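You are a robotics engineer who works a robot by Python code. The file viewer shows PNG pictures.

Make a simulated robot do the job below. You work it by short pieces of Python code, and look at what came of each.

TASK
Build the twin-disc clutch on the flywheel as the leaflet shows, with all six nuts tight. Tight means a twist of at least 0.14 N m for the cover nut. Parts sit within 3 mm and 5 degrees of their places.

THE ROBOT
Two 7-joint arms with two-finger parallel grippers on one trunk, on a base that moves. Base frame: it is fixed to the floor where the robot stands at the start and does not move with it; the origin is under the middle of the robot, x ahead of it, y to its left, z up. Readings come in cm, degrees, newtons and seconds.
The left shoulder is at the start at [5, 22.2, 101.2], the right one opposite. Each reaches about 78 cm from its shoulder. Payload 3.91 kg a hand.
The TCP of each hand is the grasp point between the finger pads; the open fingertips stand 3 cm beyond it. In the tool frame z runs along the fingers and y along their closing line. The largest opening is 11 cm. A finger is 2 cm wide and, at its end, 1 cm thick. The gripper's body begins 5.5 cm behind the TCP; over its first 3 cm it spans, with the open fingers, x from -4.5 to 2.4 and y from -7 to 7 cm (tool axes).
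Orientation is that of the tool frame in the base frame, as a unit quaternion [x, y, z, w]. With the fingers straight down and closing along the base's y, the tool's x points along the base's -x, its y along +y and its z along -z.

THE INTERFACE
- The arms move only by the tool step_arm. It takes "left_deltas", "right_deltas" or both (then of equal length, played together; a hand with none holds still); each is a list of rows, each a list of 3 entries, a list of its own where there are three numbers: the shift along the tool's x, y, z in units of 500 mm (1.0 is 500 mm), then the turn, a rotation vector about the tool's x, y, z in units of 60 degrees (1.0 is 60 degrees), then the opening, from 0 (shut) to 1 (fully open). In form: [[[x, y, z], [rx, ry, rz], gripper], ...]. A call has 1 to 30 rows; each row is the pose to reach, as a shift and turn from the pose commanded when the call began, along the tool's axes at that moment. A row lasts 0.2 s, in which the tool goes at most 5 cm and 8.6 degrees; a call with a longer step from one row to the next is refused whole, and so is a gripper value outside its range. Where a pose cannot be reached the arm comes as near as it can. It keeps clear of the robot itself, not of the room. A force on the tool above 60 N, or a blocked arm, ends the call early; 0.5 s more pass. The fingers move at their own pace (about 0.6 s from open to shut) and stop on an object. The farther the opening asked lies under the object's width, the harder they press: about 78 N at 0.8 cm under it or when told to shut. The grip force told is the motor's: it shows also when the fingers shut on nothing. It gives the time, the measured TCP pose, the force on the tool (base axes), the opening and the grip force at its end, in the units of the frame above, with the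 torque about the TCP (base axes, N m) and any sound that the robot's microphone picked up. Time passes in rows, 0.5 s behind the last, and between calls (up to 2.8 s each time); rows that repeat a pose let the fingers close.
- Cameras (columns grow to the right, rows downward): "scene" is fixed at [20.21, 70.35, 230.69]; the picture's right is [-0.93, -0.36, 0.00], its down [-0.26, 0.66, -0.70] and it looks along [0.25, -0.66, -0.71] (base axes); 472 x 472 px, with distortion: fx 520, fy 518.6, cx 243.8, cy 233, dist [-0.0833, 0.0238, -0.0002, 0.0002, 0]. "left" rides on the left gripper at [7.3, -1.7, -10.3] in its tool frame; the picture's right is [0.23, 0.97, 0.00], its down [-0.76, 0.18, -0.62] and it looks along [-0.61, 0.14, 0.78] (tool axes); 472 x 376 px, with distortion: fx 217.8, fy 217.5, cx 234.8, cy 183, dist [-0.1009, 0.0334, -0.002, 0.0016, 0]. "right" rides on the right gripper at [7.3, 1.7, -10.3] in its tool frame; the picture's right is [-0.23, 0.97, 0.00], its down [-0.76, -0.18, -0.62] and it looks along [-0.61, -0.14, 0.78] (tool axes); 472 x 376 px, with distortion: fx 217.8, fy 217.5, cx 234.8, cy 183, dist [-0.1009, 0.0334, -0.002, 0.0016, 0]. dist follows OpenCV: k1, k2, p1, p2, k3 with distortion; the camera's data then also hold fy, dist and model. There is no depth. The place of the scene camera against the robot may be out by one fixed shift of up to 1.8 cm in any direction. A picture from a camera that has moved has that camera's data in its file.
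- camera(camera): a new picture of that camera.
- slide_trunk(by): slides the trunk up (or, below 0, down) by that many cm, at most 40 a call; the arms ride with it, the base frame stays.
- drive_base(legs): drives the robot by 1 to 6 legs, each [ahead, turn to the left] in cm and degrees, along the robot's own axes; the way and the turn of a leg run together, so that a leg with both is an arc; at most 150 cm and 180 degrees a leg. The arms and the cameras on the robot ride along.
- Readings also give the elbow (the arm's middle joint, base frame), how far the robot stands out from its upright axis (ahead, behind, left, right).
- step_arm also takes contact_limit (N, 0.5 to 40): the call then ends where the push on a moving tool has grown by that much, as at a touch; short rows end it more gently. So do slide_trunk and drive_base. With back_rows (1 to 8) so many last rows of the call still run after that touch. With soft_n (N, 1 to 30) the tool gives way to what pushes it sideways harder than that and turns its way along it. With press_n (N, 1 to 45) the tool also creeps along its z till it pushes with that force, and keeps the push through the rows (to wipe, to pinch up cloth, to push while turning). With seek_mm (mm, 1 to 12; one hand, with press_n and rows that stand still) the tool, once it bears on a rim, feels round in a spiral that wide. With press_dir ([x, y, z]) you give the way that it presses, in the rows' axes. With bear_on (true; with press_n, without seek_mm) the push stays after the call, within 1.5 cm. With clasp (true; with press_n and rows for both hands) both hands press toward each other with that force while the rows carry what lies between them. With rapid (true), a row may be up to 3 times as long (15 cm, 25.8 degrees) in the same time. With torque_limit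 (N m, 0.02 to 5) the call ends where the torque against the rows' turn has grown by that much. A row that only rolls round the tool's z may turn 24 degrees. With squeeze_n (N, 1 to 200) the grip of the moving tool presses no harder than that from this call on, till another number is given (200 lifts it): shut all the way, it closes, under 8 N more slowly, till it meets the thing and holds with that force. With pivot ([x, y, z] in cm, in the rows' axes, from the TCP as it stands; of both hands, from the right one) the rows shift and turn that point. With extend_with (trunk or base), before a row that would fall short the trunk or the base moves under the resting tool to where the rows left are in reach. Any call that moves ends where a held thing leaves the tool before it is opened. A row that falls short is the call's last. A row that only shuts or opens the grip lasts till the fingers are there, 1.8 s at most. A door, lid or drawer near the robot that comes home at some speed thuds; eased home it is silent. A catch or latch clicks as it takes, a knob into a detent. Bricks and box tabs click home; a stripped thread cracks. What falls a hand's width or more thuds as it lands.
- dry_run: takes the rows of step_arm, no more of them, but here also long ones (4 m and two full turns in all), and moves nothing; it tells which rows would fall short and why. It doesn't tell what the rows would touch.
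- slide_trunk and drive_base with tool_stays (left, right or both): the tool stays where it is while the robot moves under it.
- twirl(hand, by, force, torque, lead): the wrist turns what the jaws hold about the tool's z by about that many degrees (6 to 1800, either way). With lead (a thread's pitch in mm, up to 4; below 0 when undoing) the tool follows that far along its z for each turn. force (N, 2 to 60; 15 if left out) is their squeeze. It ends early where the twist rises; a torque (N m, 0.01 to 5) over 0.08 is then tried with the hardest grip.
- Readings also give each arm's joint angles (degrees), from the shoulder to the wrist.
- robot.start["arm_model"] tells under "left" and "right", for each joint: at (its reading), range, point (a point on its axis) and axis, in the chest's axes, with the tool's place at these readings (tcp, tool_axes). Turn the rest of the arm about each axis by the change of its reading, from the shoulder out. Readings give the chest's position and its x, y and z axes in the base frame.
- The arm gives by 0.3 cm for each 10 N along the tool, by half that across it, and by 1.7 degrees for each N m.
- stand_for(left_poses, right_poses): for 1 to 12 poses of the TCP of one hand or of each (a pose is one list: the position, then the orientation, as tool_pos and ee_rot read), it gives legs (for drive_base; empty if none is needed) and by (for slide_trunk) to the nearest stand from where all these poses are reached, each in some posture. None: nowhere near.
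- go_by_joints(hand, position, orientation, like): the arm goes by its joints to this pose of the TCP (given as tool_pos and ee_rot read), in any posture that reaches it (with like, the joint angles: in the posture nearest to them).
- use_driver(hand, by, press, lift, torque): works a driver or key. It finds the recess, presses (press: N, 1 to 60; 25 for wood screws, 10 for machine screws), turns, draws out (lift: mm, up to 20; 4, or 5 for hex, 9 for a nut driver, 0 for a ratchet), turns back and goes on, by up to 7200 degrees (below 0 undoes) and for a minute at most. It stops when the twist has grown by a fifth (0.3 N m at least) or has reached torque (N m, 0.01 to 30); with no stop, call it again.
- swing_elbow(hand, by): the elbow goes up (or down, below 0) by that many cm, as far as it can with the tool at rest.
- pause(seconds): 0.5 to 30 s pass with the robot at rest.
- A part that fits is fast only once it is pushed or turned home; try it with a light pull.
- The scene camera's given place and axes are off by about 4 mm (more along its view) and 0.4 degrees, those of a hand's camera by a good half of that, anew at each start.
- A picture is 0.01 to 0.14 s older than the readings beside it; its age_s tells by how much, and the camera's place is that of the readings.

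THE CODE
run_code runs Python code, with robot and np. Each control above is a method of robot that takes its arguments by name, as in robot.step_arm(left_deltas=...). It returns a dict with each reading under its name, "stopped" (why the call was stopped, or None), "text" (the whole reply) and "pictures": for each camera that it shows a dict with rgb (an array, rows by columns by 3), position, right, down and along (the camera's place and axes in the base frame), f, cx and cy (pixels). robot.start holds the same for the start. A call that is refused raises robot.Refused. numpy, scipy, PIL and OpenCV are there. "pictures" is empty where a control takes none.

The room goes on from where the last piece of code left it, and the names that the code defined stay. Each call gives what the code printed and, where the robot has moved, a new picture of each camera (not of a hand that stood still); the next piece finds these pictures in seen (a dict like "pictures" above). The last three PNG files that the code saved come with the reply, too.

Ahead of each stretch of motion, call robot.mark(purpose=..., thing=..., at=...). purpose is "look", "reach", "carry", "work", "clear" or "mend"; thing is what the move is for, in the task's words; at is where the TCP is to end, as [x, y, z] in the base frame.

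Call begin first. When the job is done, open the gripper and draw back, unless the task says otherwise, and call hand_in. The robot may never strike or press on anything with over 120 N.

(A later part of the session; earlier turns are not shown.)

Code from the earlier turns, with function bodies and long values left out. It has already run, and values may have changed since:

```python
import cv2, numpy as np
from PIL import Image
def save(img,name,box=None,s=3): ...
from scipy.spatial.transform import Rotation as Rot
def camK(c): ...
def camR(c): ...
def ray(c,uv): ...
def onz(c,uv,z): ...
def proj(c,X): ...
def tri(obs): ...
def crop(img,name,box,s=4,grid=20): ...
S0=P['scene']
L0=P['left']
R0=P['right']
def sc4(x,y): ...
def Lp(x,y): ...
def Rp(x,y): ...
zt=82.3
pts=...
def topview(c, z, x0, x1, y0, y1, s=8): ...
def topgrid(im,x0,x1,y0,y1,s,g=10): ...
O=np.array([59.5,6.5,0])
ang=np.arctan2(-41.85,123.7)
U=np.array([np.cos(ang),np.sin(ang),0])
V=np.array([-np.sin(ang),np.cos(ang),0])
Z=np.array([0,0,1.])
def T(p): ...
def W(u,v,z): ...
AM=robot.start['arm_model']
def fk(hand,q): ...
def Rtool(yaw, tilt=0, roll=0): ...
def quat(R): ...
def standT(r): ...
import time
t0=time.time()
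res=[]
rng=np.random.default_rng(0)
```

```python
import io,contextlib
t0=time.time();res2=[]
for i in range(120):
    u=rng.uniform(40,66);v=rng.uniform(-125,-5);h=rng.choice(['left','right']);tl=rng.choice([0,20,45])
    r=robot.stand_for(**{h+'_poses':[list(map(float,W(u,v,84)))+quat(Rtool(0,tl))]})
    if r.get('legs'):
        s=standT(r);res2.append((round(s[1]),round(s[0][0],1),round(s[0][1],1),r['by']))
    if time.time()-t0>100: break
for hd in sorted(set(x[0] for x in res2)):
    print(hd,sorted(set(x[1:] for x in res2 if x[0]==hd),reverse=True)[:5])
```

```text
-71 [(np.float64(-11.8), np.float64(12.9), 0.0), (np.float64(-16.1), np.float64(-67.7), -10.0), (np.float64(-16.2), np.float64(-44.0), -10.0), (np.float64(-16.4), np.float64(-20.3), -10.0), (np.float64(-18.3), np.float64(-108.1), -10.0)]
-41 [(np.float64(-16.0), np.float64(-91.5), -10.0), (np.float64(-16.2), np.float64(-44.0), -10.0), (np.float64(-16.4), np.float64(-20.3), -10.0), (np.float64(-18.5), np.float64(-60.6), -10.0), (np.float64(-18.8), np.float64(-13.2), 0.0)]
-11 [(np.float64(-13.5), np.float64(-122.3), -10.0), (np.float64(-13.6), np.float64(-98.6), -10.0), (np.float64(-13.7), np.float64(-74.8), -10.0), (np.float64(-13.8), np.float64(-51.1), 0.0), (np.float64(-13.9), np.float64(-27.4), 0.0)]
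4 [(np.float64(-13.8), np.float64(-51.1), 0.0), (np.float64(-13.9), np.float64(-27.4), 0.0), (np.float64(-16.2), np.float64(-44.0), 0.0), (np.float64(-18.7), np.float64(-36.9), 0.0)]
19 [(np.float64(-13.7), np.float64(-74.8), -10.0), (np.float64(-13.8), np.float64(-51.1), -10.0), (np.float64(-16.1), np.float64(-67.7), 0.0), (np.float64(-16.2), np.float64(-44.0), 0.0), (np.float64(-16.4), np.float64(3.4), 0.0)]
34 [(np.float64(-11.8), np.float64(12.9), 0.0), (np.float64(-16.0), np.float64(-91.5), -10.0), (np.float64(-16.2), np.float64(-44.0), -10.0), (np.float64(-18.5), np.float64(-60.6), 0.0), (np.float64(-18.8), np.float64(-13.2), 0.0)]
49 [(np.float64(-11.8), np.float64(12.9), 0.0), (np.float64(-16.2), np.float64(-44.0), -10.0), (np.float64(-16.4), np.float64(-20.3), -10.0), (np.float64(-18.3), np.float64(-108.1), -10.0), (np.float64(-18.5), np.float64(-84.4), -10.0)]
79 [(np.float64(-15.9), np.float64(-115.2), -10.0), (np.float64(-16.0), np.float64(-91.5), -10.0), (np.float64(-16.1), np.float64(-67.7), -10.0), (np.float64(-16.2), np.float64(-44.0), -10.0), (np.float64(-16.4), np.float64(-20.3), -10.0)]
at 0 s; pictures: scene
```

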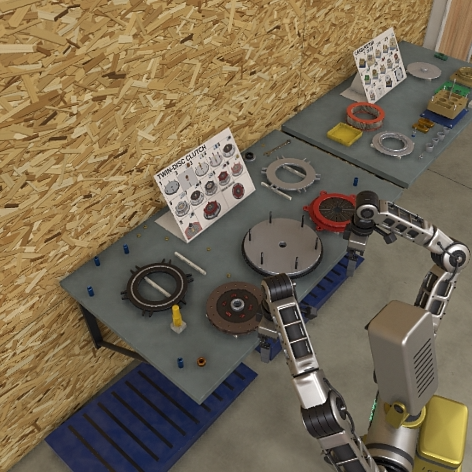

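```python
def onplane(c,uv,p0,n):
    d=ray(c,uv);o=np.array(c['position']);return o+d*((p0-o)@n)/(d@n)
print(T(onplane(S0,(153.1,175.5),W(0,-45.94,0),V)),T(onplane(S0,(228.1,126.8),W(0,-88.46,0),V)))
print('pilot top',T(onplane(S0,sc4(503,708),W(24.44,0,0),U)))

from scipy.spatial.transform import Slerp
ST={}
def upd(r):
    for k,v in r.items():
        if k not in('pictures','text'): ST[k]=v
    return r
upd(robot.start)
def pose(h): return np.array(ST[h+'_tool_pos'],float),Rot.from_quat(ST[h+'_ee_rot']).as_matrix()
GR={'left':1.0,'right':1.0}
def chest():
    return np.array(ST['chest position'],float),np.array(ST['chest axes'],float).T
def chest_at(u,v,hd,z):
    return W(u,v,z),Rot.from_euler('z',np.degrees(ang)+hd,degrees=True).as_matrix()
from scipy.optimize import least_squares
def ik(h,p,R,q0,ch=None,wq=0.002):
    cp,cR=ch if ch is not None else chest()
    pl=cR.T@(p-cp);Rl=cR.T@R
    lo,hi=np.array(AM[h]['range']).T
    q0=np.clip(np.array(q0,float),lo+1e-3,hi-1e-3)
    def f(q):
        a,b,_,_=fk(h,q)
        return np.r_[a-pl,20*Rot.from_matrix(b@Rl.T).as_rotvec(),wq*(q-q0)]
    s=least_squares(f,q0,bounds=(lo,hi))
    a,b,pts_,_=fk(h,s.x)
    return s.x,np.linalg.norm(s.fun[:6]),T(cp+cR@pts_[3])
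def dense_path(p0,R0,g0,wps,blend=4.0):
    # wps: list of (p,R,g); returns dense samples with rounded corners
    Ps=[p0];Rs=[R0];Gs=[g0]
    for p,R,g in wps:
        Ps.append(np.array(Ps[-1] if p is None else p,float));Rs.append(Rs[-1] if R is None else R);Gs.append(Gs[-1] if g is None else g)
    n=len(Ps);segs=[]
    for i in range(n-1):
        L=np.linalg.norm(Ps[i+1]-Ps[i]);A=np.degrees(Rot.from_matrix(Rs[i].T@Rs[i+1]).magnitude())
        segs.append(max(L/4.4,A/7.6,abs(Gs[i+1]-Gs[i])*2,1e-3))
    S=np.r_[0,np.cumsum(segs)]
    sl=Slerp(S,Rot.from_matrix(np.array(Rs)))
    Ps=np.array(Ps)
    def at(s):
        s=min(max(s,0),S[-1])
        p=np.array([np.interp(s,S,Ps[:,k]) for k in range(3)])
        for i in range(1,n-1):
            b=min(blend/4.4,segs[i-1]*0.4,segs[i]*0.4)
            if abs(s-S[i])<b:
                a0=np.array([np.interp(S[i]-b,S,Ps[:,k]) for k in range(3)]);a1=np.array([np.interp(S[i]+b,S,Ps[:,k]) for k in range(3)])
                t=(s-S[i]+b)/(2*b);p=(1-t)**2*a0+2*t*(1-t)*Ps[i]+t*t*a1
        return p,sl(s).as_matrix(),float(np.interp(s,S,Gs))
    return at,S[-1]
def ease(n):
    w=np.ones(n)
    if n>=3: w[0]=0.55;w[-1]=0.4
    if n>=5: w[-2]=0.75
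    return np.cumsum(w)/w.sum(),w.sum()
def rows_from(p0,R0,samples):
    return [[list(map(float,R0.T@(p-p0)/50)),list(map(float,Rot.from_matrix(R0.T@R).as_rotvec()/np.radians(60))),float(np.clip(g,0,1))] for p,R,g in samples]
CMD={h:pose(h) for h in('left','right')}
def plan(speed=1.0,nmin=1,blend=4.0,**hw):
    pl={h:dense_path(*CMD[h],GR[h],w,blend) for h,w in hw.items()}
    need=max(v[1] for v in pl.values())/speed
    n=nmin
    while ease(n)[1]<need: n+=1
    e=ease(n)[0]
    return {h:[at(S*x) for x in e] for h,(at,S) in pl.items()},n
def report(r,hs=('left','right')):
    s=f"t={r['t']} stopped={r['stopped']}"
    for h in hs:
        p,R=pose(h)
        s+=f"\n {h}: T{T(p)} F{ST[h+'_wrist_force']} Tq{ST[h+'_torque']} w{ST[h+'_width']} gf{ST[h+'_gripper_force']} q{ST[h+'_joint angles']} elb{T(ST[h+'_elbow'])} err{p-CMD[h][0]} {np.degrees(Rot.from_matrix(R@CMD[h][1].T).as_rotvec())}"
    known=set(robot.start.keys())
    for k in r:
        if k not in known: s+=f"\n {k}: {r[k]}"
    s+=f"\n chest {T(ST['chest position'])}"
    print(s)
LOG=[]
def move(left=None,right=None,speed=1.0,nmin=1,hold=0,blend=4.0,quiet=False,**kw):
    hw={h:w for h,w in(('left',left),('right',right)) if w is not None}
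    sm,n=plan(speed,nmin,blend,**hw)
    for h in sm: sm[h]+= [sm[h][-1]]*hold
    n+=hold;i=0
    while i<n:
        k=min(30,n-i)
        args={h+'_deltas':rows_from(*CMD[h],sm[h][i:i+k]) for h in sm}
        r=upd(robot.step_arm(**args,**kw));LOG.append(r['text'])
        for h in sm:
            GR[h]=sm[h][i+k-1][2]
            CMD[h]=(sm[h][i+k-1][0],sm[h][i+k-1][1])
        if r['stopped'] or 'press_n' in kw or 'soft_n' in kw:
            for h in sm: CMD[h]=pose(h)
            if r['stopped']: break
        i+=k
    if not quiet: report(r,list(hw))
    return r
def dry(left=None,right=None):
    hw={h:w for h,w in(('left',left),('right',right)) if w is not None}
    sm,n=plan(1.0,1,4.0,**hw)
    idx=np.unique(np.linspace(0,n-1,min(n,30)).round().astype(int))
    r=robot.dry_run(**{h+'_deltas':rows_from(*CMD[h],[sm[h][i] for i in idx]) for h in sm})
    print(n,'rows;',r['text']);return r
def base():
    x,y,th=ST['robot x, y, heading'];return T([x,y,0])[:2],th-np.degrees(ang)
def drive(legs,**kw):
    r=upd(robot.drive_base(legs=[[float(a),float(b)] for a,b in legs],**kw));LOG.append(r['text'])
    for h in CMD: CMD[h]=pose(h)
    report(r);print('base',base());return r
def trunk(by,**kw):
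    r=upd(robot.slide_trunk(by=float(by),**kw))
    for h in CMD: CMD[h]=pose(h)
    report(r);return r
def mark(purpose,thing,at): robot.mark(purpose=purpose,thing=thing,at=[round(float(x),1) for x in at])
def simlegs(legs,start=None):
    (u,v),hd=start if start is not None else base();th=np.radians(hd);out=[]
    for a,t in legs:
        for k in range(20):
            th+=np.radians(t)/40;u+=a/20*np.cos(th);v+=a/20*np.sin(th);th+=np.radians(t)/40
            out.append((u,v,np.degrees(th)))
    return np.array(out)
# candidate: one arc
for legs in ([[46,-70]],[[0,-15],[41,-55]],[[44,-80]],[[20,-60],[22,-12]]):
    print(legs,simlegs(legs)[-1])
```

```text
[ 64.78 -45.94 108.75] [ 64.93 -88.46 108.27]
pilot top [ 24.44 -15.58  93.88]
[[46, -70]] [-12.52 -37.12 -51.01]
[[0, -15], [41, -55]] [-17.87 -40.94 -51.01]
[[44, -80]] [-16.21 -39.74 -61.01]
[[20, -60], [22, -12]] [-20.32 -44.92 -53.01]
at 0 s; pictures: none, as the robot has not moved
```

```python
def solve_legs(goal,a1=14):
    def f(x): return simlegs([[a1,x[0]],[x[1],x[2]]])[-1]-np.array(goal)
    s=least_squares(f,[-50,28,10]);return [[a1,s.x[0]],[s.x[1],s.x[2]]]
legs=solve_legs((-19,-47,-20));print(legs);print(simlegs(legs)[::4])
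ch=chest_at(-19,-47,-20,101.2)
pr=W(44,-70,105);Rr=Rtool(0,46)
print(ik('right',pr,Rr,ST['right_joint angles'],ch))
print(ik('left',W(9,-10.5,96),Rtool(0),ST['left_joint angles'],ch))
p,_=pose('left');cp,cR=chest();pl=ch[0]+ch[1]@(cR.T@(p-cp));print(T(pl))
mark('reach','pilot bush and flywheel (stand at the bench)',pl)
r=drive(legs)
```

```text
[[14, np.float64(-74.84106023669362)], [np.float64(29.22725453100818), np.float64(35.84943025870516)]]
[[-53.37 -25.    15.25]
 [-50.61 -24.63   0.28]
 [-47.84 -24.98 -14.69]
 [-45.25 -26.03 -29.66]
 [-43.02 -27.72 -44.62]
 [-40.84 -30.52 -54.06]
 [-37.12 -35.03 -46.89]
 [-32.87 -39.04 -39.72]
 [-28.15 -42.48 -32.55]
 [-23.04 -45.31 -25.38]]
(array([-66.  , 147.  ,  79.58,  87.62,  79.55, -41.27,  42.54]), np.float64(10.11971331141284), array([ -4.4 , -91.46, 111.46]))
(array([ 170.  ,   85.67, -139.74,  141.24,  -62.11,  115.  , -102.95]), np.float64(14.54631846928118), array([  5.4 ,  -0.76, 104.41]))
[ 18.69 -61.59 119.4 ]
t=5.4 stopped=None
 left: T[ 17.76 -62.89 119.39] F[-0.7, 0.0, 0.0] Tq[0.03, 0.0, 0.02] w11.01 gf0.0 q[144.2, -5.3, -110.6, 41.2, -35.2, 115.1, -130.9] elb[  8.27 -39.47 124.58] err[0. 0. 0.] [0. 0. 0.]
 right: T[ -6.9  -90.65 119.75] F[-0.2, 0.2, -0.5] Tq[0.0, -0.03, 0.01] w10.99 gf0.1 q[11.1, 141.9, 18.0, 85.8, 145.2, -115.2, 12.6] elb[-31.8  -85.66 125.21] err[0. 0. 0.] [0. 0. 0.]
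 chest [-19.52 -47.45 101.22]
base (array([-19.47, -47.62]), np.float64(-21.108370022011613))
at 5 s; pictures: scene, right, left
```

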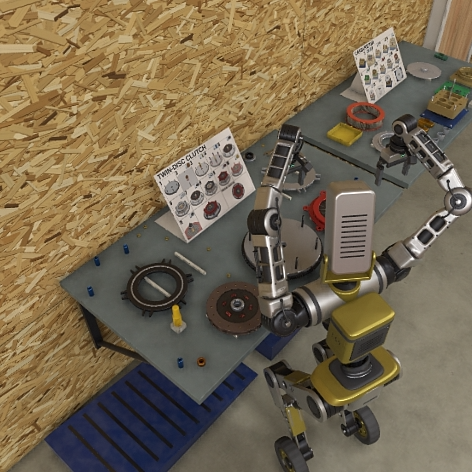

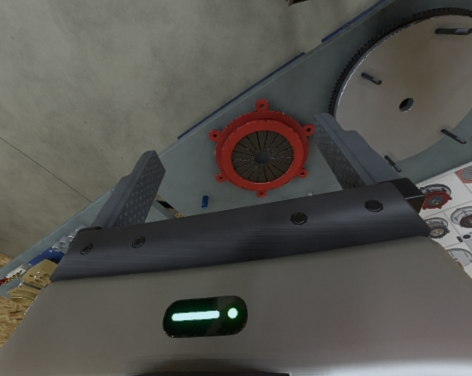

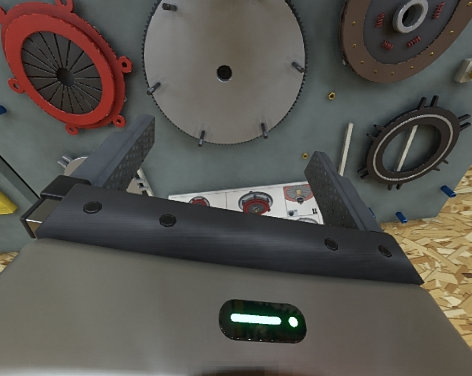

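```python
S1,L1,R1=seen['scene'],seen['left'],seen['right']
crop(L1['rgb'],'a.png',(0,0,472,250),3)
crop(R1['rgb'],'b.png',(150,0,472,260),4)
crop(S1['rgb'],'c.png',(220,110,472,472),3)
```

```text
at 5 s; pictures: a.png, b.png, c.png
```

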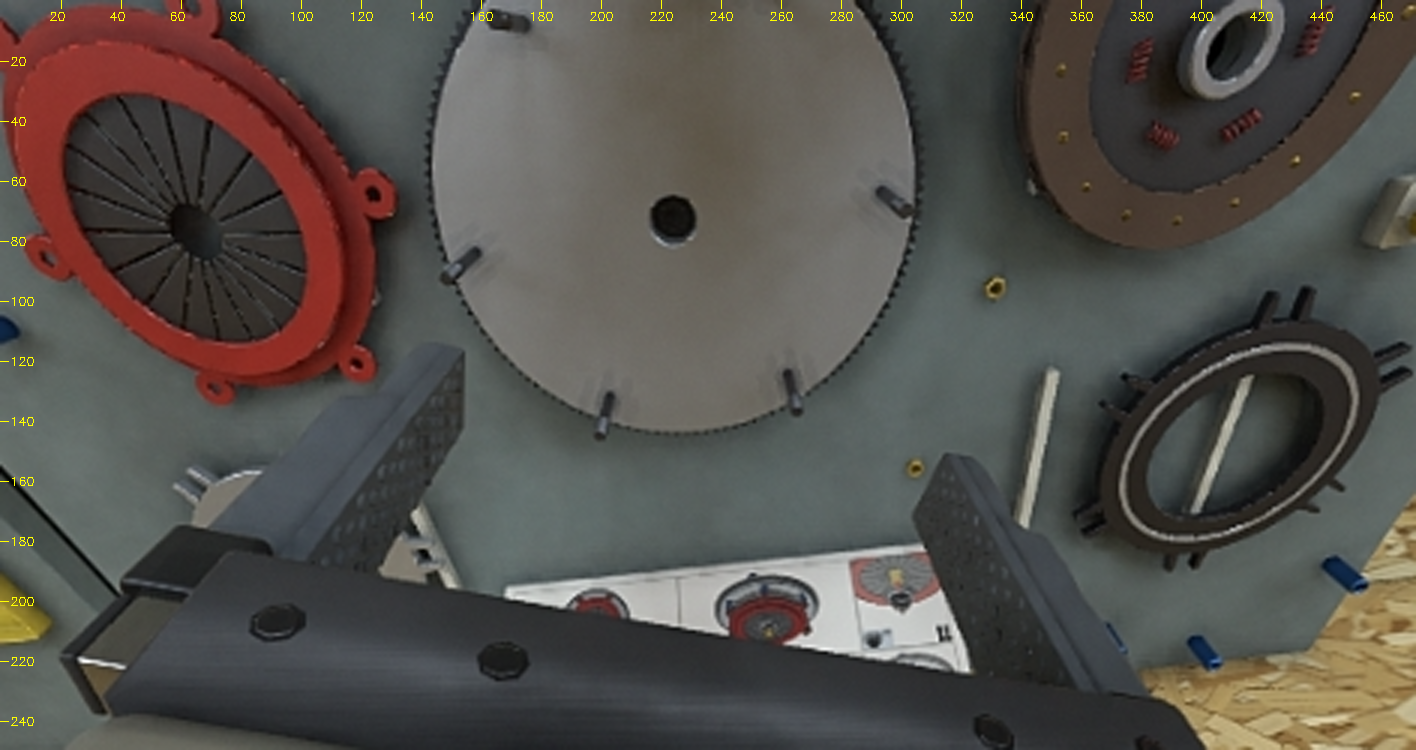

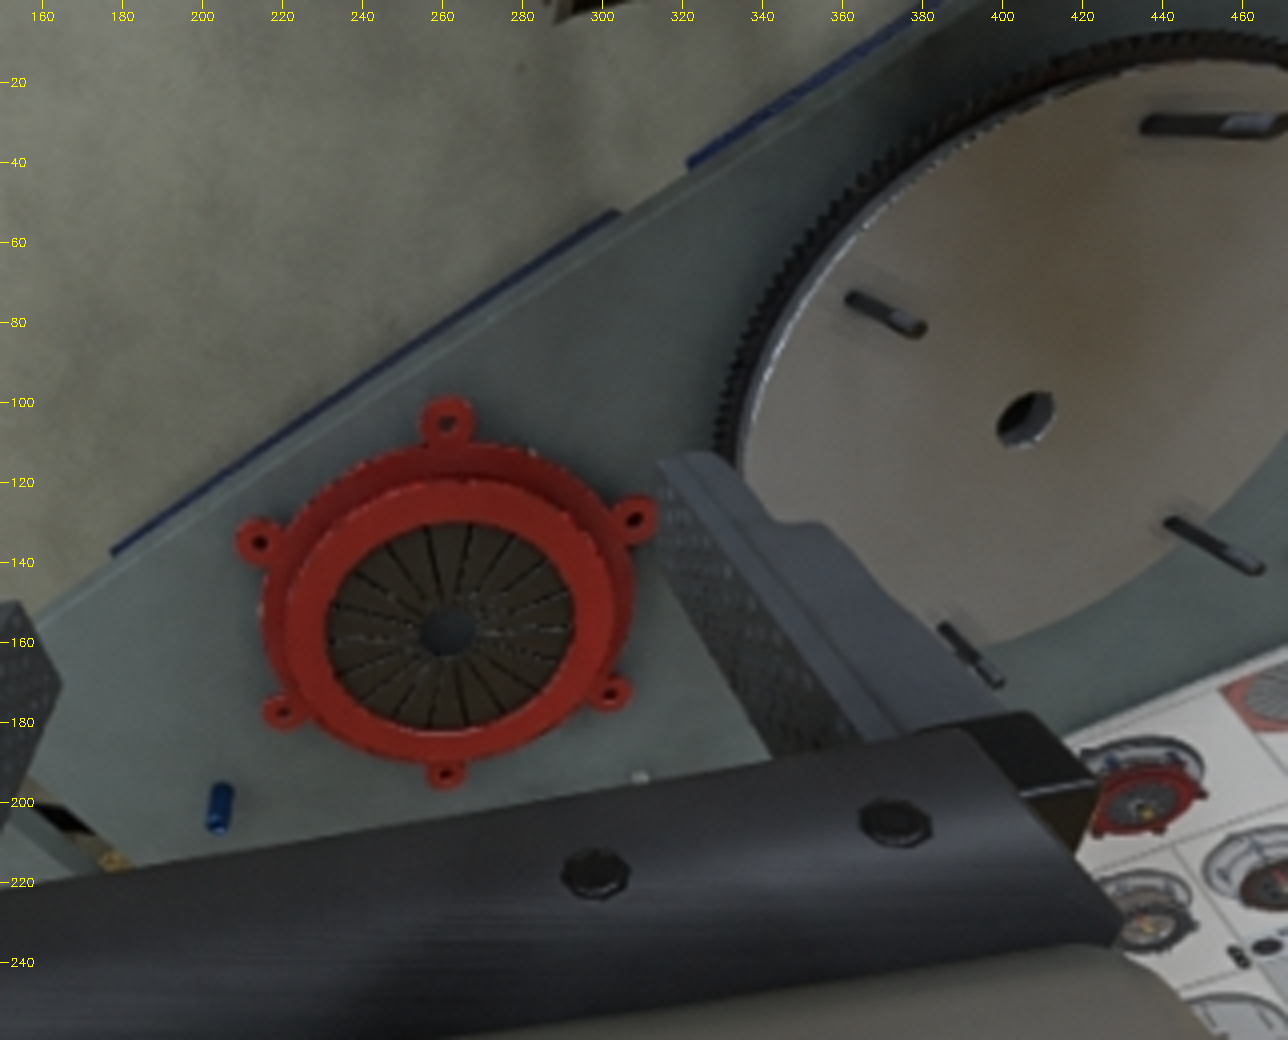

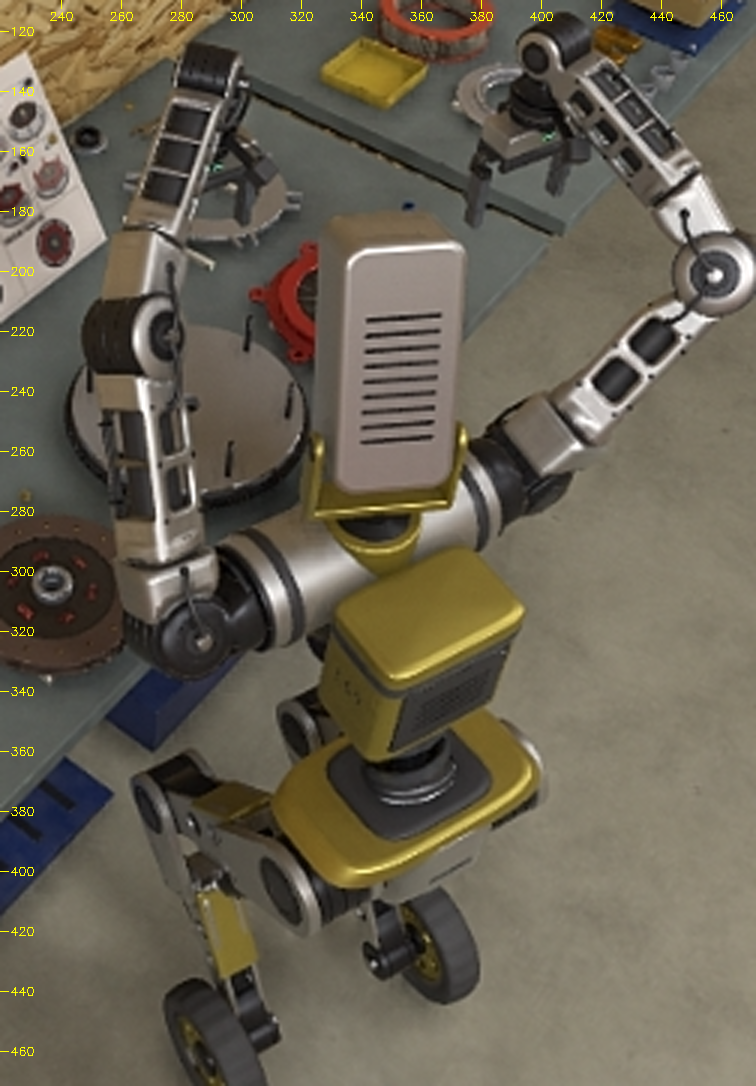

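```python
cp,cR=chest()
for z in range(50,135,5): print(z,proj(S1,[cp[0],cp[1],z]))
def c3(x,y): return (220+x/3,110+y/3)
for z in (62,66,70):
    print(z,[ (cR.T@(onz(S1,c3(*p),z)-cp))[:2] for p in [(272,810),(300,865),(360,885),(538,770),(490,720),(330,755)]])
pl=W(43,-65,104.5);Rl=Rtool(0,45)
print(ik('left',pl,Rl,ST['left_joint angles']))
dry(left=[(pl,Rl,None)])
```

```text
50 [327.23 382.94]
55 [328.81 376.44]
60 [330.44 369.69]
65 [332.13 362.67]
70 [333.89 355.36]
75 [335.72 347.75]
80 [337.62 339.83]
85 [339.6  331.56]
90 [341.66 322.94]
95 [343.8  313.93]
100 [346.03 304.51]
105 [348.36 294.66]
110 [350.79 284.35]
115 [353.33 273.54]
120 [355.98 262.21]
125 [358.76 250.31]
130 [361.66 237.81]
62 [array([-0.79,  9.5 ]), array([-8.35, 10.64]), array([-13.85,   6.01]), array([-12.35, -21.96]), array([ -3.83, -21.37]), array([ 1.97, -0.93])]
66 [array([-2.43, 11.06]), array([-9.81, 12.17]), array([-15.17,   7.65]), array([-13.72, -19.66]), array([ -5.4 , -19.08]), array([0.27, 0.88])]
70 [array([-4.07, 12.61]), array([-11.27,  13.7 ]), array([-16.5 ,   9.29]), array([-15.08, -17.36]), array([ -6.97, -16.79]), array([-1.43,  2.68])]
(array([ 129.38,   -5.  , -135.52,   53.12,  -72.36,   64.65, -109.22]), np.float64(0.001768872093913996), array([ 13.84, -40.81, 118.87]))
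8 rows; every row is in reach
at 5 s; pictures: scene
```

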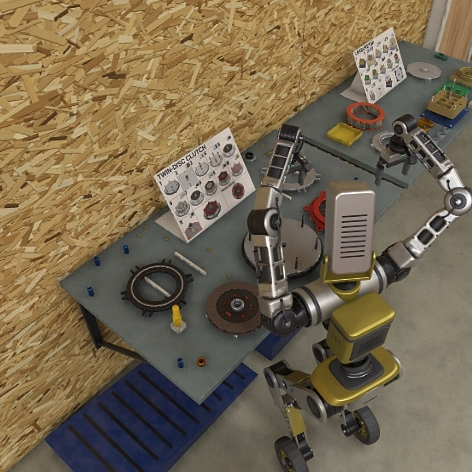

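```python
pl=W(44,-66,106);Rl=Rtool(0,52)
mark('look','leaflet',pl)
r=move(left=[(pl,Rl,None)])
def leafview(c,s=30):
    a=np.arange(0,42.5,1/s);b=np.arange(0,30.5,1/s)
    A,B=np.meshgrid(a,b)
    top=W(64.85,-45.94,108.6);dn=W(50.1,-45.94,82.3)-top;dn/=np.linalg.norm(dn)
    Pw=top+A.reshape(-1,1)*(-V)+B.reshape(-1,1)*dn
    uv=proj(c,Pw).astype(np.float32).reshape(A.shape+(2,))
    return cv2.remap(c['rgb'],uv[...,0],uv[...,1],cv2.INTER_CUBIC)
def snap(cam,n=4):
    cs=[robot.camera(camera=cam)['pictures'][cam] for i in range(n)]
    c=dict(cs[-1]);c['rgb']=np.mean([x['rgb'].astype(float) for x in cs],0).round().astype(np.uint8)
    if cam!='scene': c['tool']=pose(cam)
    return c
L2=snap('left')
Image.fromarray(leafview(L2,34)).save('a.png')
```

```text
t=7.7 stopped=None
 left: T[ 44.06 -66.02 105.88] F[-0.4, 0.5, 0.2] Tq[-0.01, 0.01, 0.02] w11.01 gf0.1 q[125.8, -3.6, -126.7, 52.1, -88.4, 67.3, -105.1] elb[ 14.9  -40.48 117.64] err[ 0.05 -0.04 -0.12] [-0.02  0.07 -0.15]
 left joints allow a turn about the tool's z of: [60.0, -270.0]
 chest [-19.41 -47.54 100.96]
at 8 s; pictures: scene, left, a.png
```

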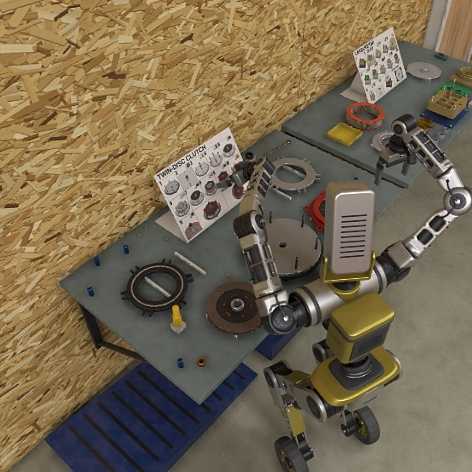

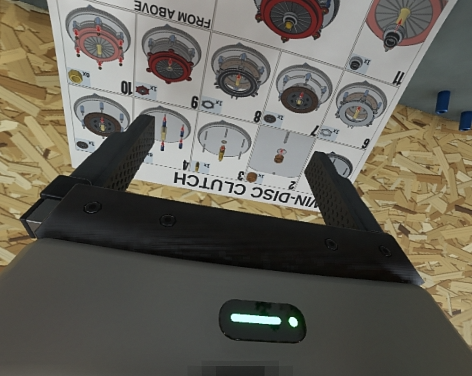

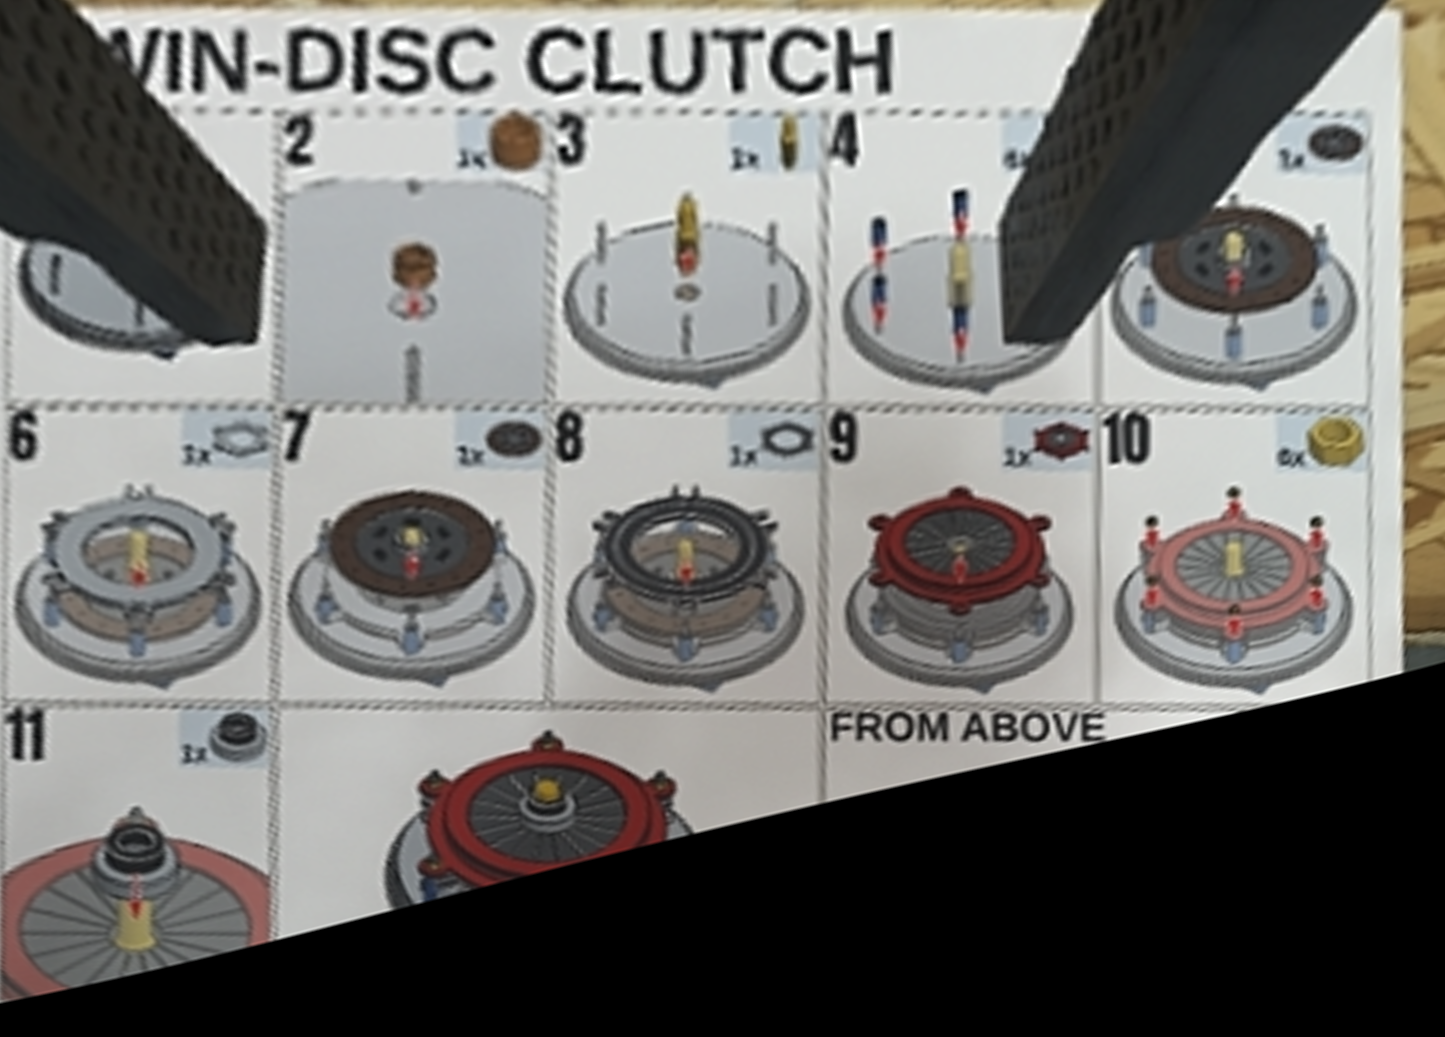

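```python
S2=snap('scene',6)
def topT(c,z,u0,u1,v0,v1,s=8,g=10):
    us=np.arange(u1,u0,-1/s); vs=np.arange(v1,v0,-1/s)
    A,B=np.meshgrid(us,vs,indexing='ij')
    Pw=O+A.reshape(-1,1)*U+B.reshape(-1,1)*V+z*Z
    uv=proj(c,Pw).astype(np.float32)
    Xc=(Pw-np.array(c['position']))@camR(c)
    bad=(Xc[:,2]<0.5)|(np.hypot(Xc[:,0],Xc[:,1])>1.7*Xc[:,2]); uv[bad]=-10
    uv=uv.reshape(A.shape+(2,))
    im=cv2.remap(c['rgb'],uv[...,0],uv[...,1],cv2.INTER_CUBIC)
    return topgrid(im,u0,u1,v0,v1,s,g) if g else im
crop(S2['rgb'],'a.png',(50,200,280,410),6)
crop(L2['rgb'],'b.png',(0,0,472,250),3)
crop(S0['rgb'],'c.png',(225,120,410,290),7)
```

```text
at 8 s; pictures: a.png, b.png, c.png
```

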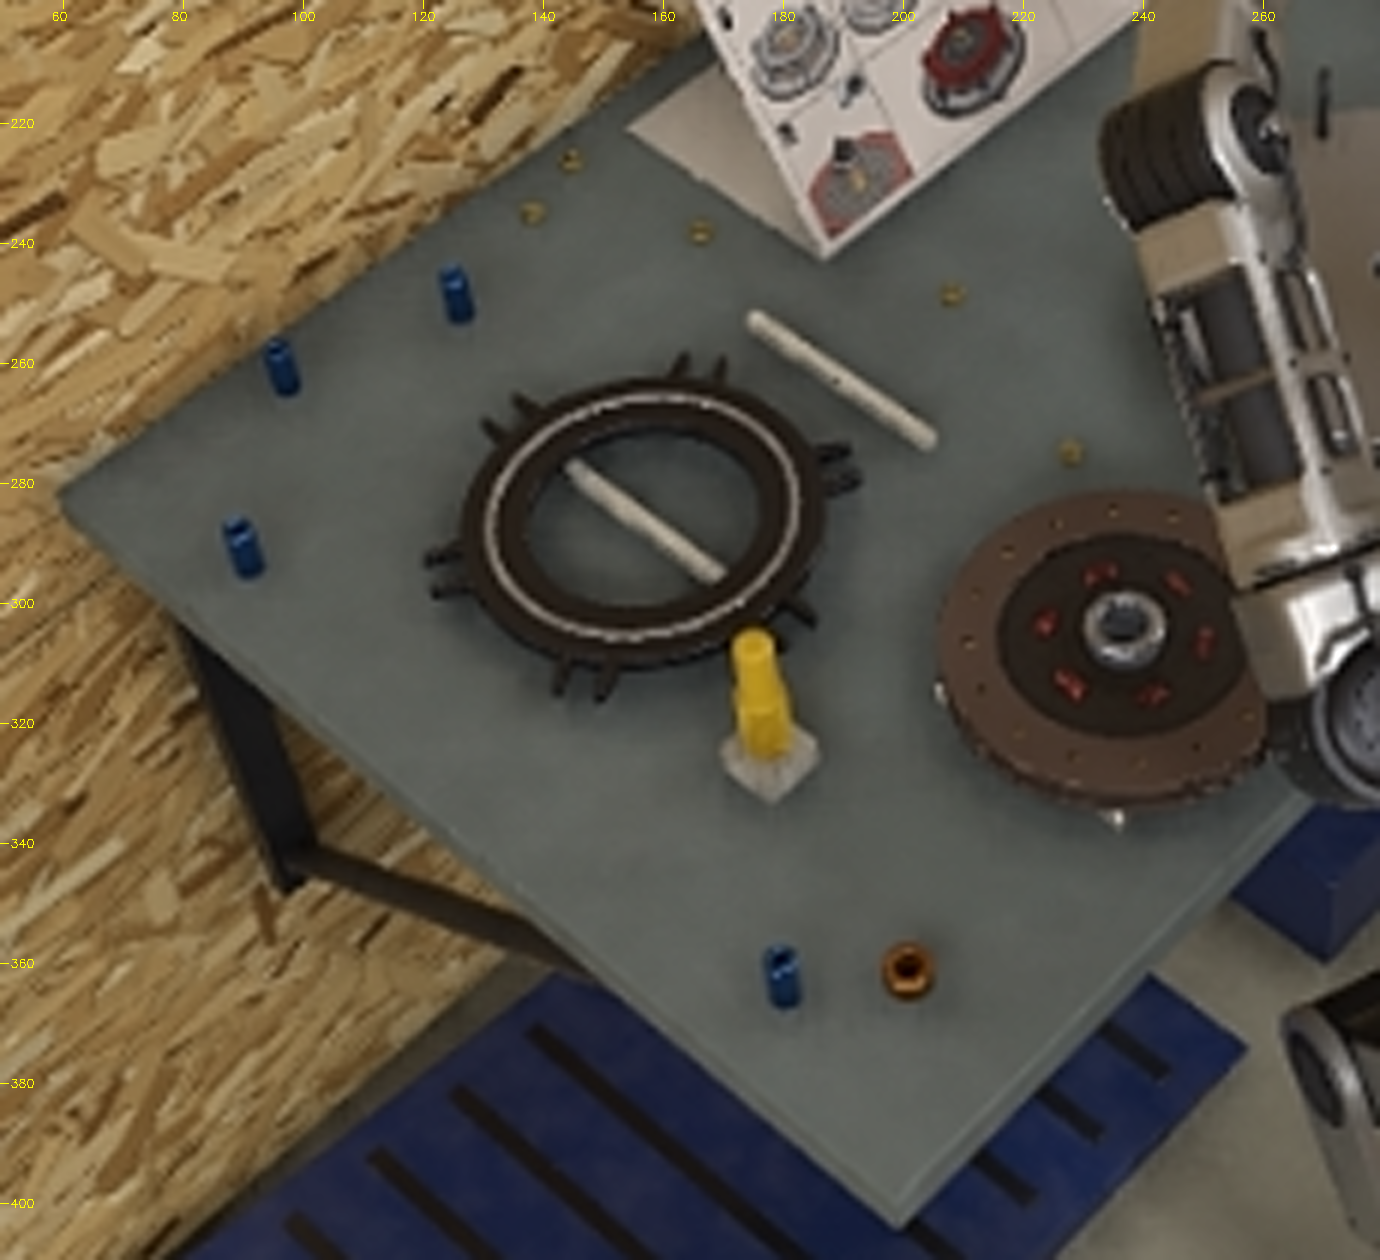

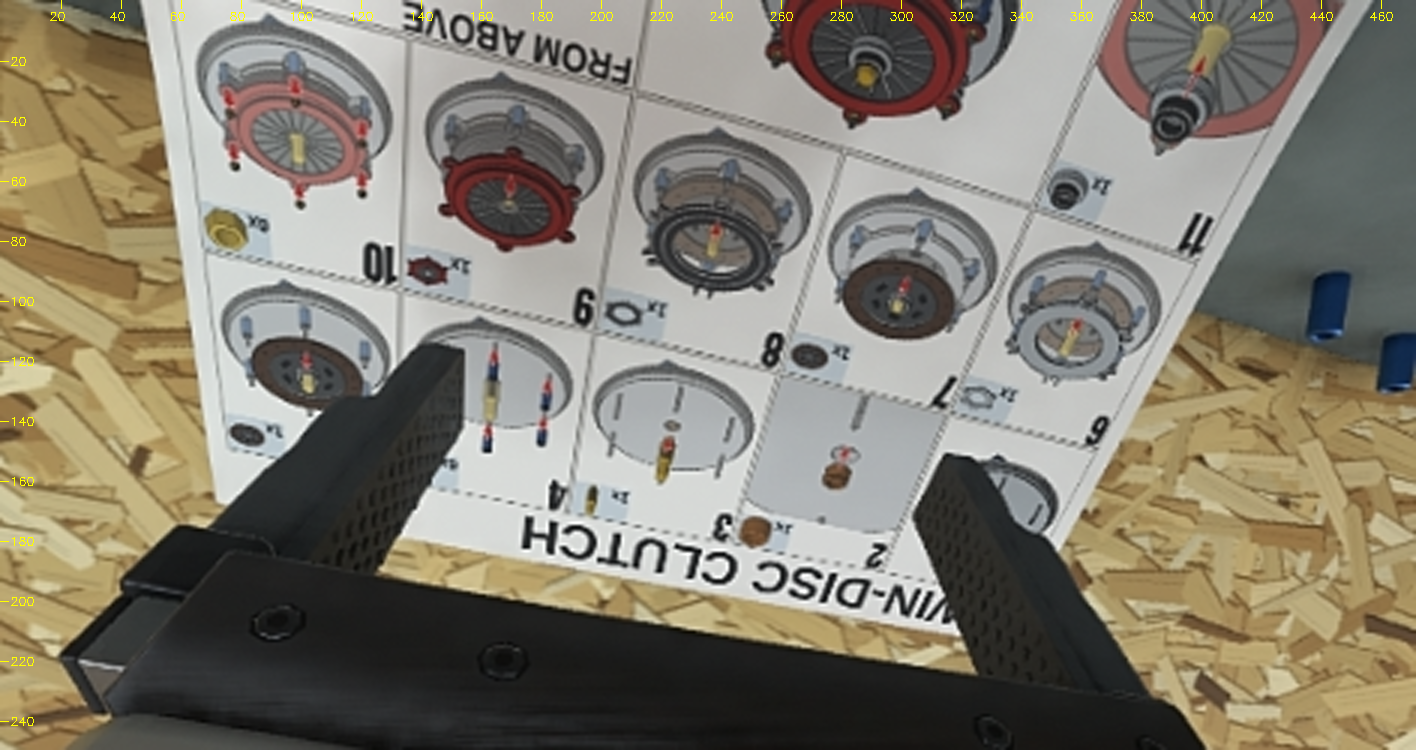

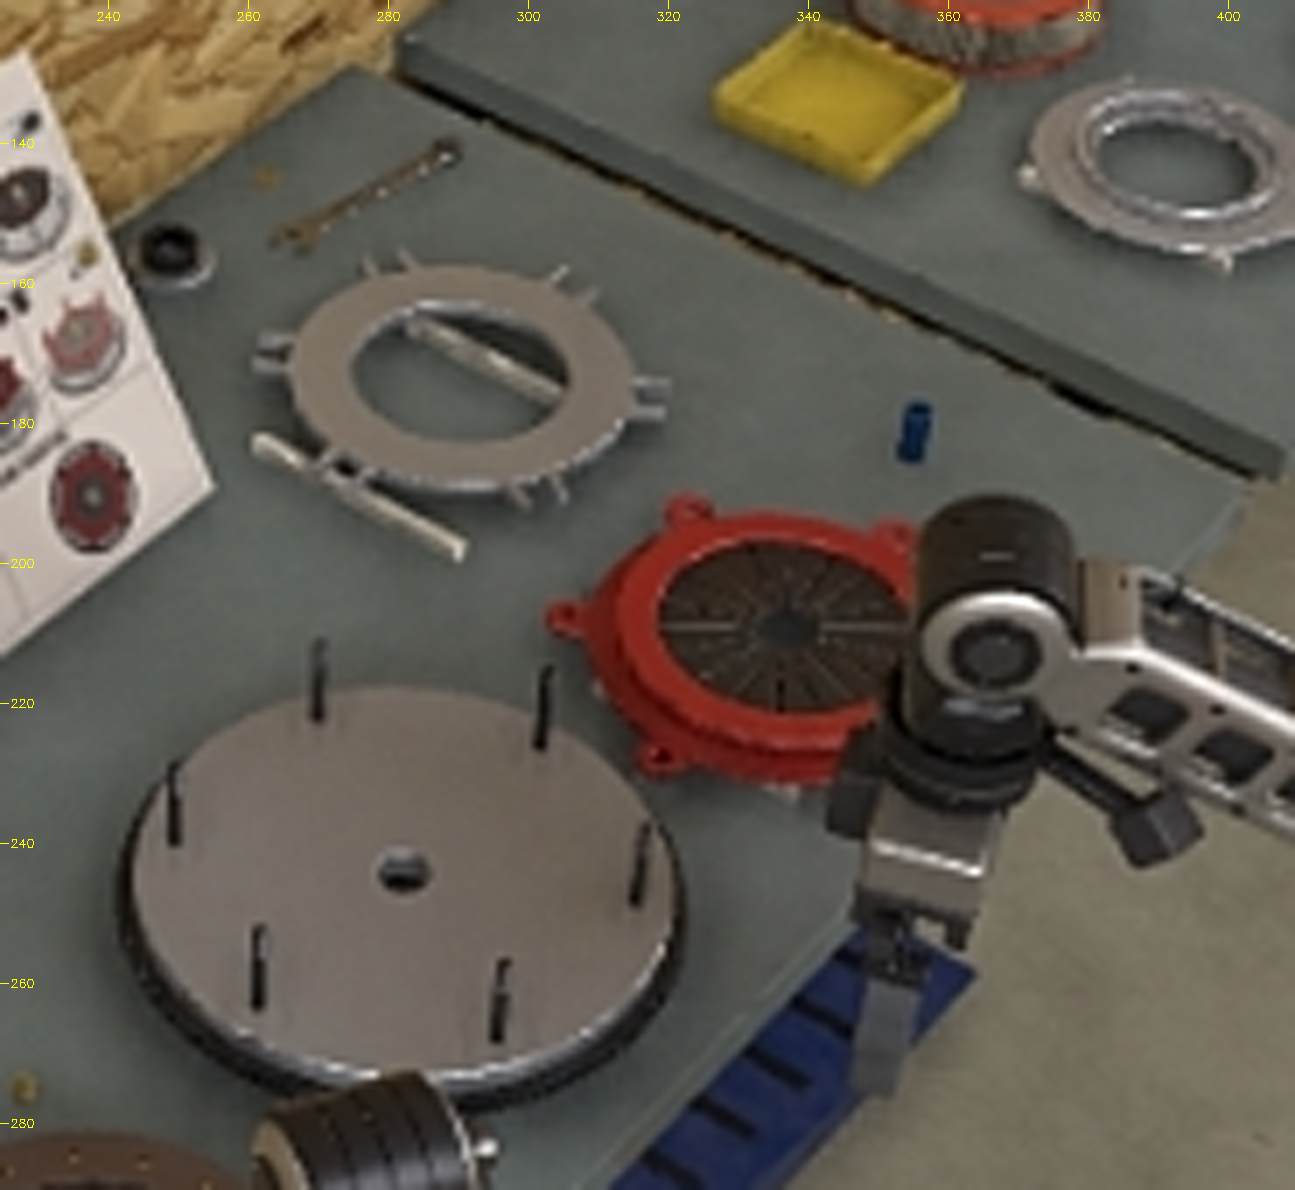

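```python
im=np.clip(L2['rgb'].astype(float)*1.8,0,255).astype(np.uint8)
crop(im,'a.png',(0,0,90,60),10)
print([T(onz(L2,p,82.5)) for p in [(25,0),(45,12),(55,20),(50,0)]])
Image.fromarray(topT(S0,82.5,-5,78,-140,5,9)).save('b.png')
Image.fromarray(topT(R0,82.5,-5,78,-140,5,9)).save('c.png')
```

```text
[array([  70.73, -102.93,   82.5 ]), array([  72.36, -101.2 ,   82.5 ]), array([  73.97, -100.66,   82.5 ]), array([ 68.8 , -97.88,  82.5 ])]
at 8 s; pictures: a.png, b.png, c.png
```

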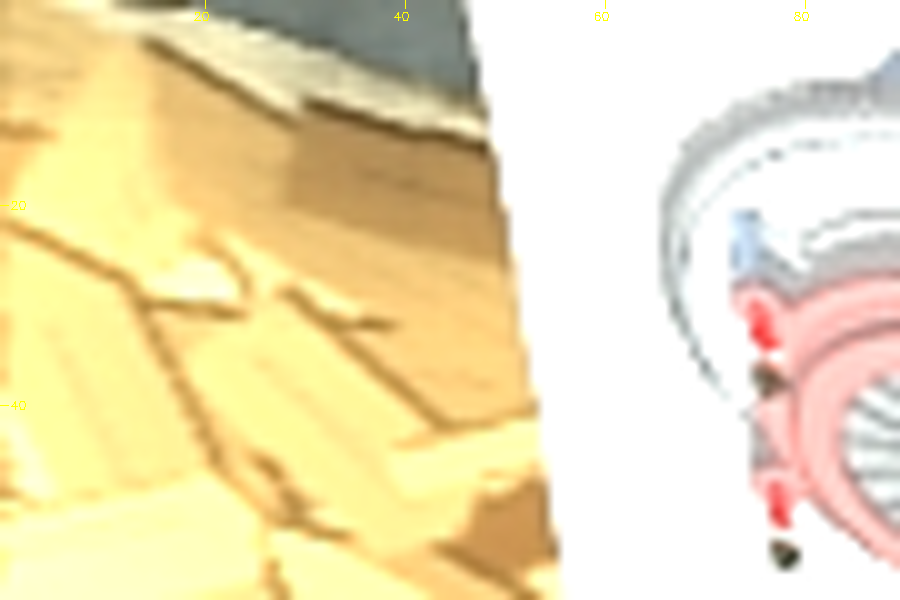

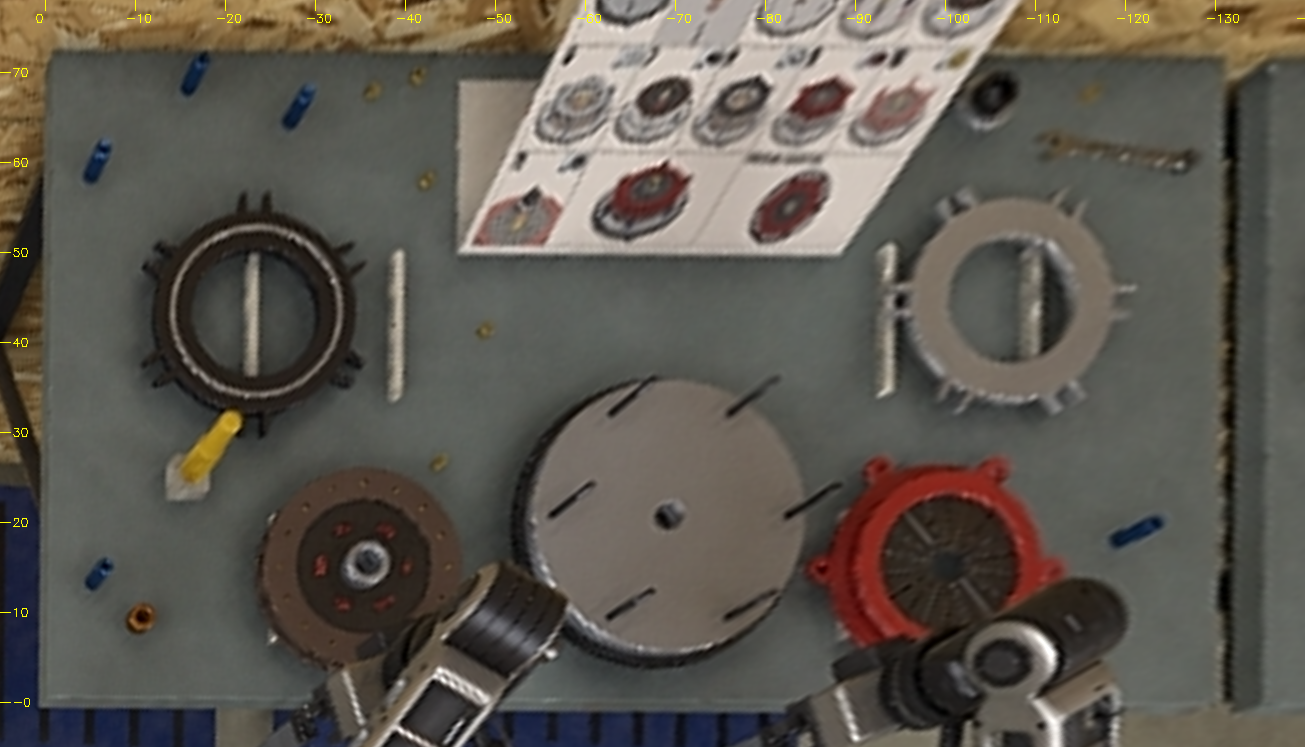

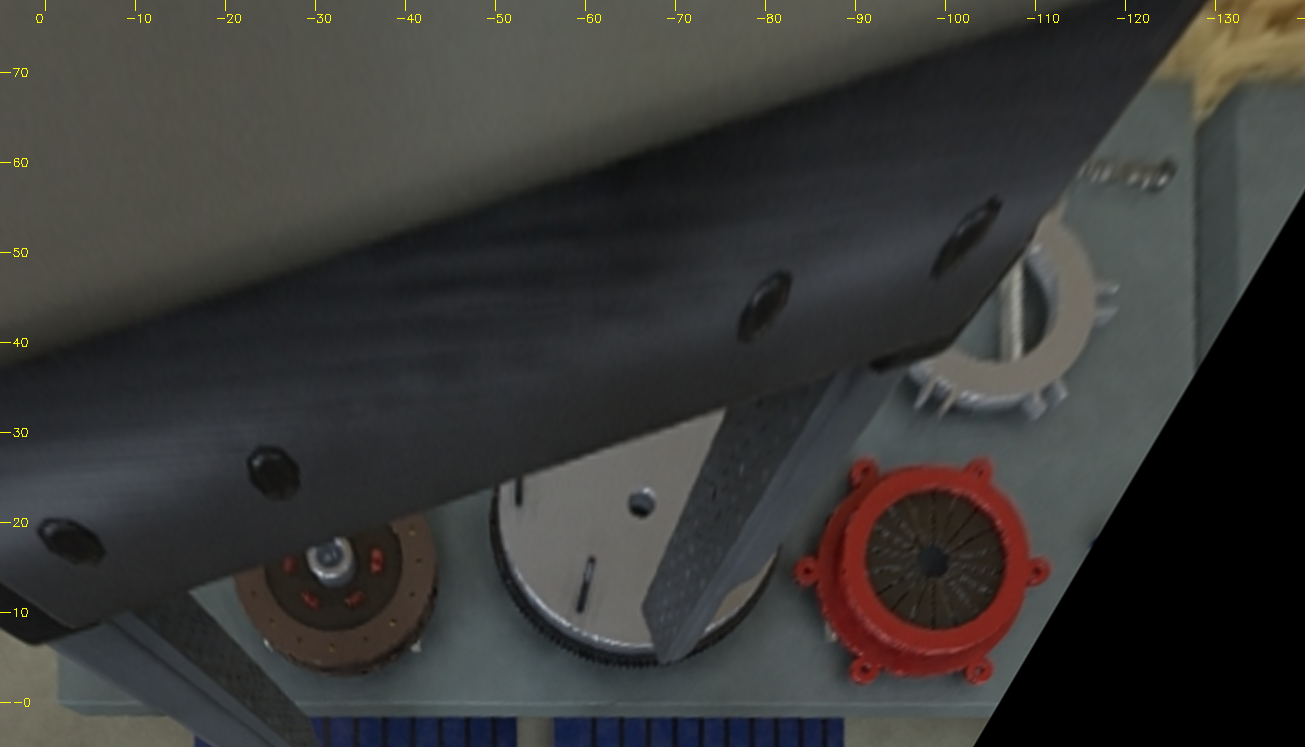

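```python
def tiles(items,name,r=14,s=10,cols=5):
    # items: (label,cam,(x,y)); draws zoomed tiles with a cross at the given pixel
    ims=[]
    for lab,c,(x,y) in items:
        M=np.array([[s,0,s*r-s*x],[0,s,s*r-s*y]],float)
        im=cv2.warpAffine(c['rgb'],M,(2*r*s,2*r*s),flags=cv2.INTER_CUBIC)
        m=np.percentile(im,99.5); im=np.clip(im*(240/max(m,60)),0,255).astype(np.uint8)
        k=r*s
        for d in range(-r+1,r):
            L=8 if d%5==0 else 3
            cv2.line(im,(k+d*s,2*k-1),(k+d*s,2*k-L),(255,255,0),1);cv2.line(im,(0,k+d*s),(L,k+d*s),(255,255,0),1)
        cv2.drawMarker(im,(k,k),(0,255,0),cv2.MARKER_CROSS,9,1)
        cv2.putText(im,f'{lab} {x:.1f},{y:.1f}',(10,14),0,0.45,(255,255,0),1);ims.append(im)
    while len(ims)%cols: ims.append(np.zeros_like(ims[0]))
    Image.fromarray(np.vstack([np.hstack(ims[i:i+cols]) for i in range(0,len(ims),cols)])).save(name)
def l3(x,y): return (x/3-0.33,y/3-0.33)
def r4(x,y): return (150+x/4-0.375,y/4-0.375)
def s7(x,y): return (225+x/7-0.43,120+y/7-0.43)
def s6(x,y): return (50+x/6-0.42,200+y/6-0.42)
CAM={'S0':S0,'S2':S2,'L0':L0,'L1':L1,'L2':L2,'R0':R0,'R1':R1}
# studs: A left(v=-53) B far-left C far-right D right E near-right F near-left
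OBS={
'n1':{'S2':s6(1071,451),'L0':Lp(220,454),'L1':l3(995,288)},
'n2':{'S2':s6(952,294),'L0':Lp(139,568),'L1':l3(915,467)},
'bore':{'S0':s7(403,869),'L1':l3(673,220),'R0':Rp(508,366),'R1':r4(1026,419)},
'tA':{'S0':s7(260,930),'L1':l3(906,211)},
'tB':{'S0':s7(176,766),'L1':l3(796,410)},
'tC':{'S0':s7(321,643),'L1':l3(601,434),'R1':r4(1259,569)},
'tD':{'S0':s7(547,668),'L1':l3(447,278),'R1':r4(997,681)},
'tE':{'S0':s7(645,828),'L1':l3(495,18),'R1':r4(917,328)},
'tF':{'S0':s7(504,962),'R0':Rp(562,320)},
'e1':{'S0':s7(565,619),'L1':l3(373,193),'R0':Rp(308,294),'R1':r4(636,519)},
'e2':{'S0':s7(689,509),'L1':l3(356,363),'R0':Rp(284,371),'R1':r4(610,693)},
'e3':{'L1':l3(214,389),'R0':Rp(163,361),'R1':r4(446,774)},
'e4':{'L1':l3(47,258),'R0':Rp(44,268),'R1':r4(283,712)},
'e5':{'R0':Rp(49,168),'R1':r4(260,542)},
'e6':{'S0':s7(660,758),'L1':l3(193,5),'R0':Rp(199,182),'R1':r4(447,423)},
'sp1':{'S2':s6(781,958),'L0':Lp(811,593)},
'sp2':{'S2':s6(237,526),'L1':l3(1358,582)},
'sp3':{'S2':s6(278,347),'L1':l3(1213,661),'L2':l3(1395,385)},
'sp4':{'S2':s6(454,274),'L2':l3(1326,331)},
'sp5':{'S0':s7(918,409),'R1':r4(218,826)},
'bush':{'S2':s6(908,964),'L0':Lp(777,493)},
'cFL':{'S2':s6(897,1220),'L0':Lp(977,455),'R0':Rp(1230,235)},
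'lfL':{'S2':s6(826,259),'L1':l3(940,542)},
'lfR':{'S0':s7(217,487),'L1':l3(505,586)},
}
items=[(k+' '+cn,CAM[cn],uv) for k,o in OBS.items() for cn,uv in o.items()]
print(len(items))
tiles(items[:24],'a.png',r=10,s=11,cols=6);tiles(items[24:48],'b.png',r=10,s=11,cols=6);tiles(items[48:],'c.png',r=10,s=11,cols=6)
```

```text
65
at 8 s; pictures: a.png, b.png, c.png
```

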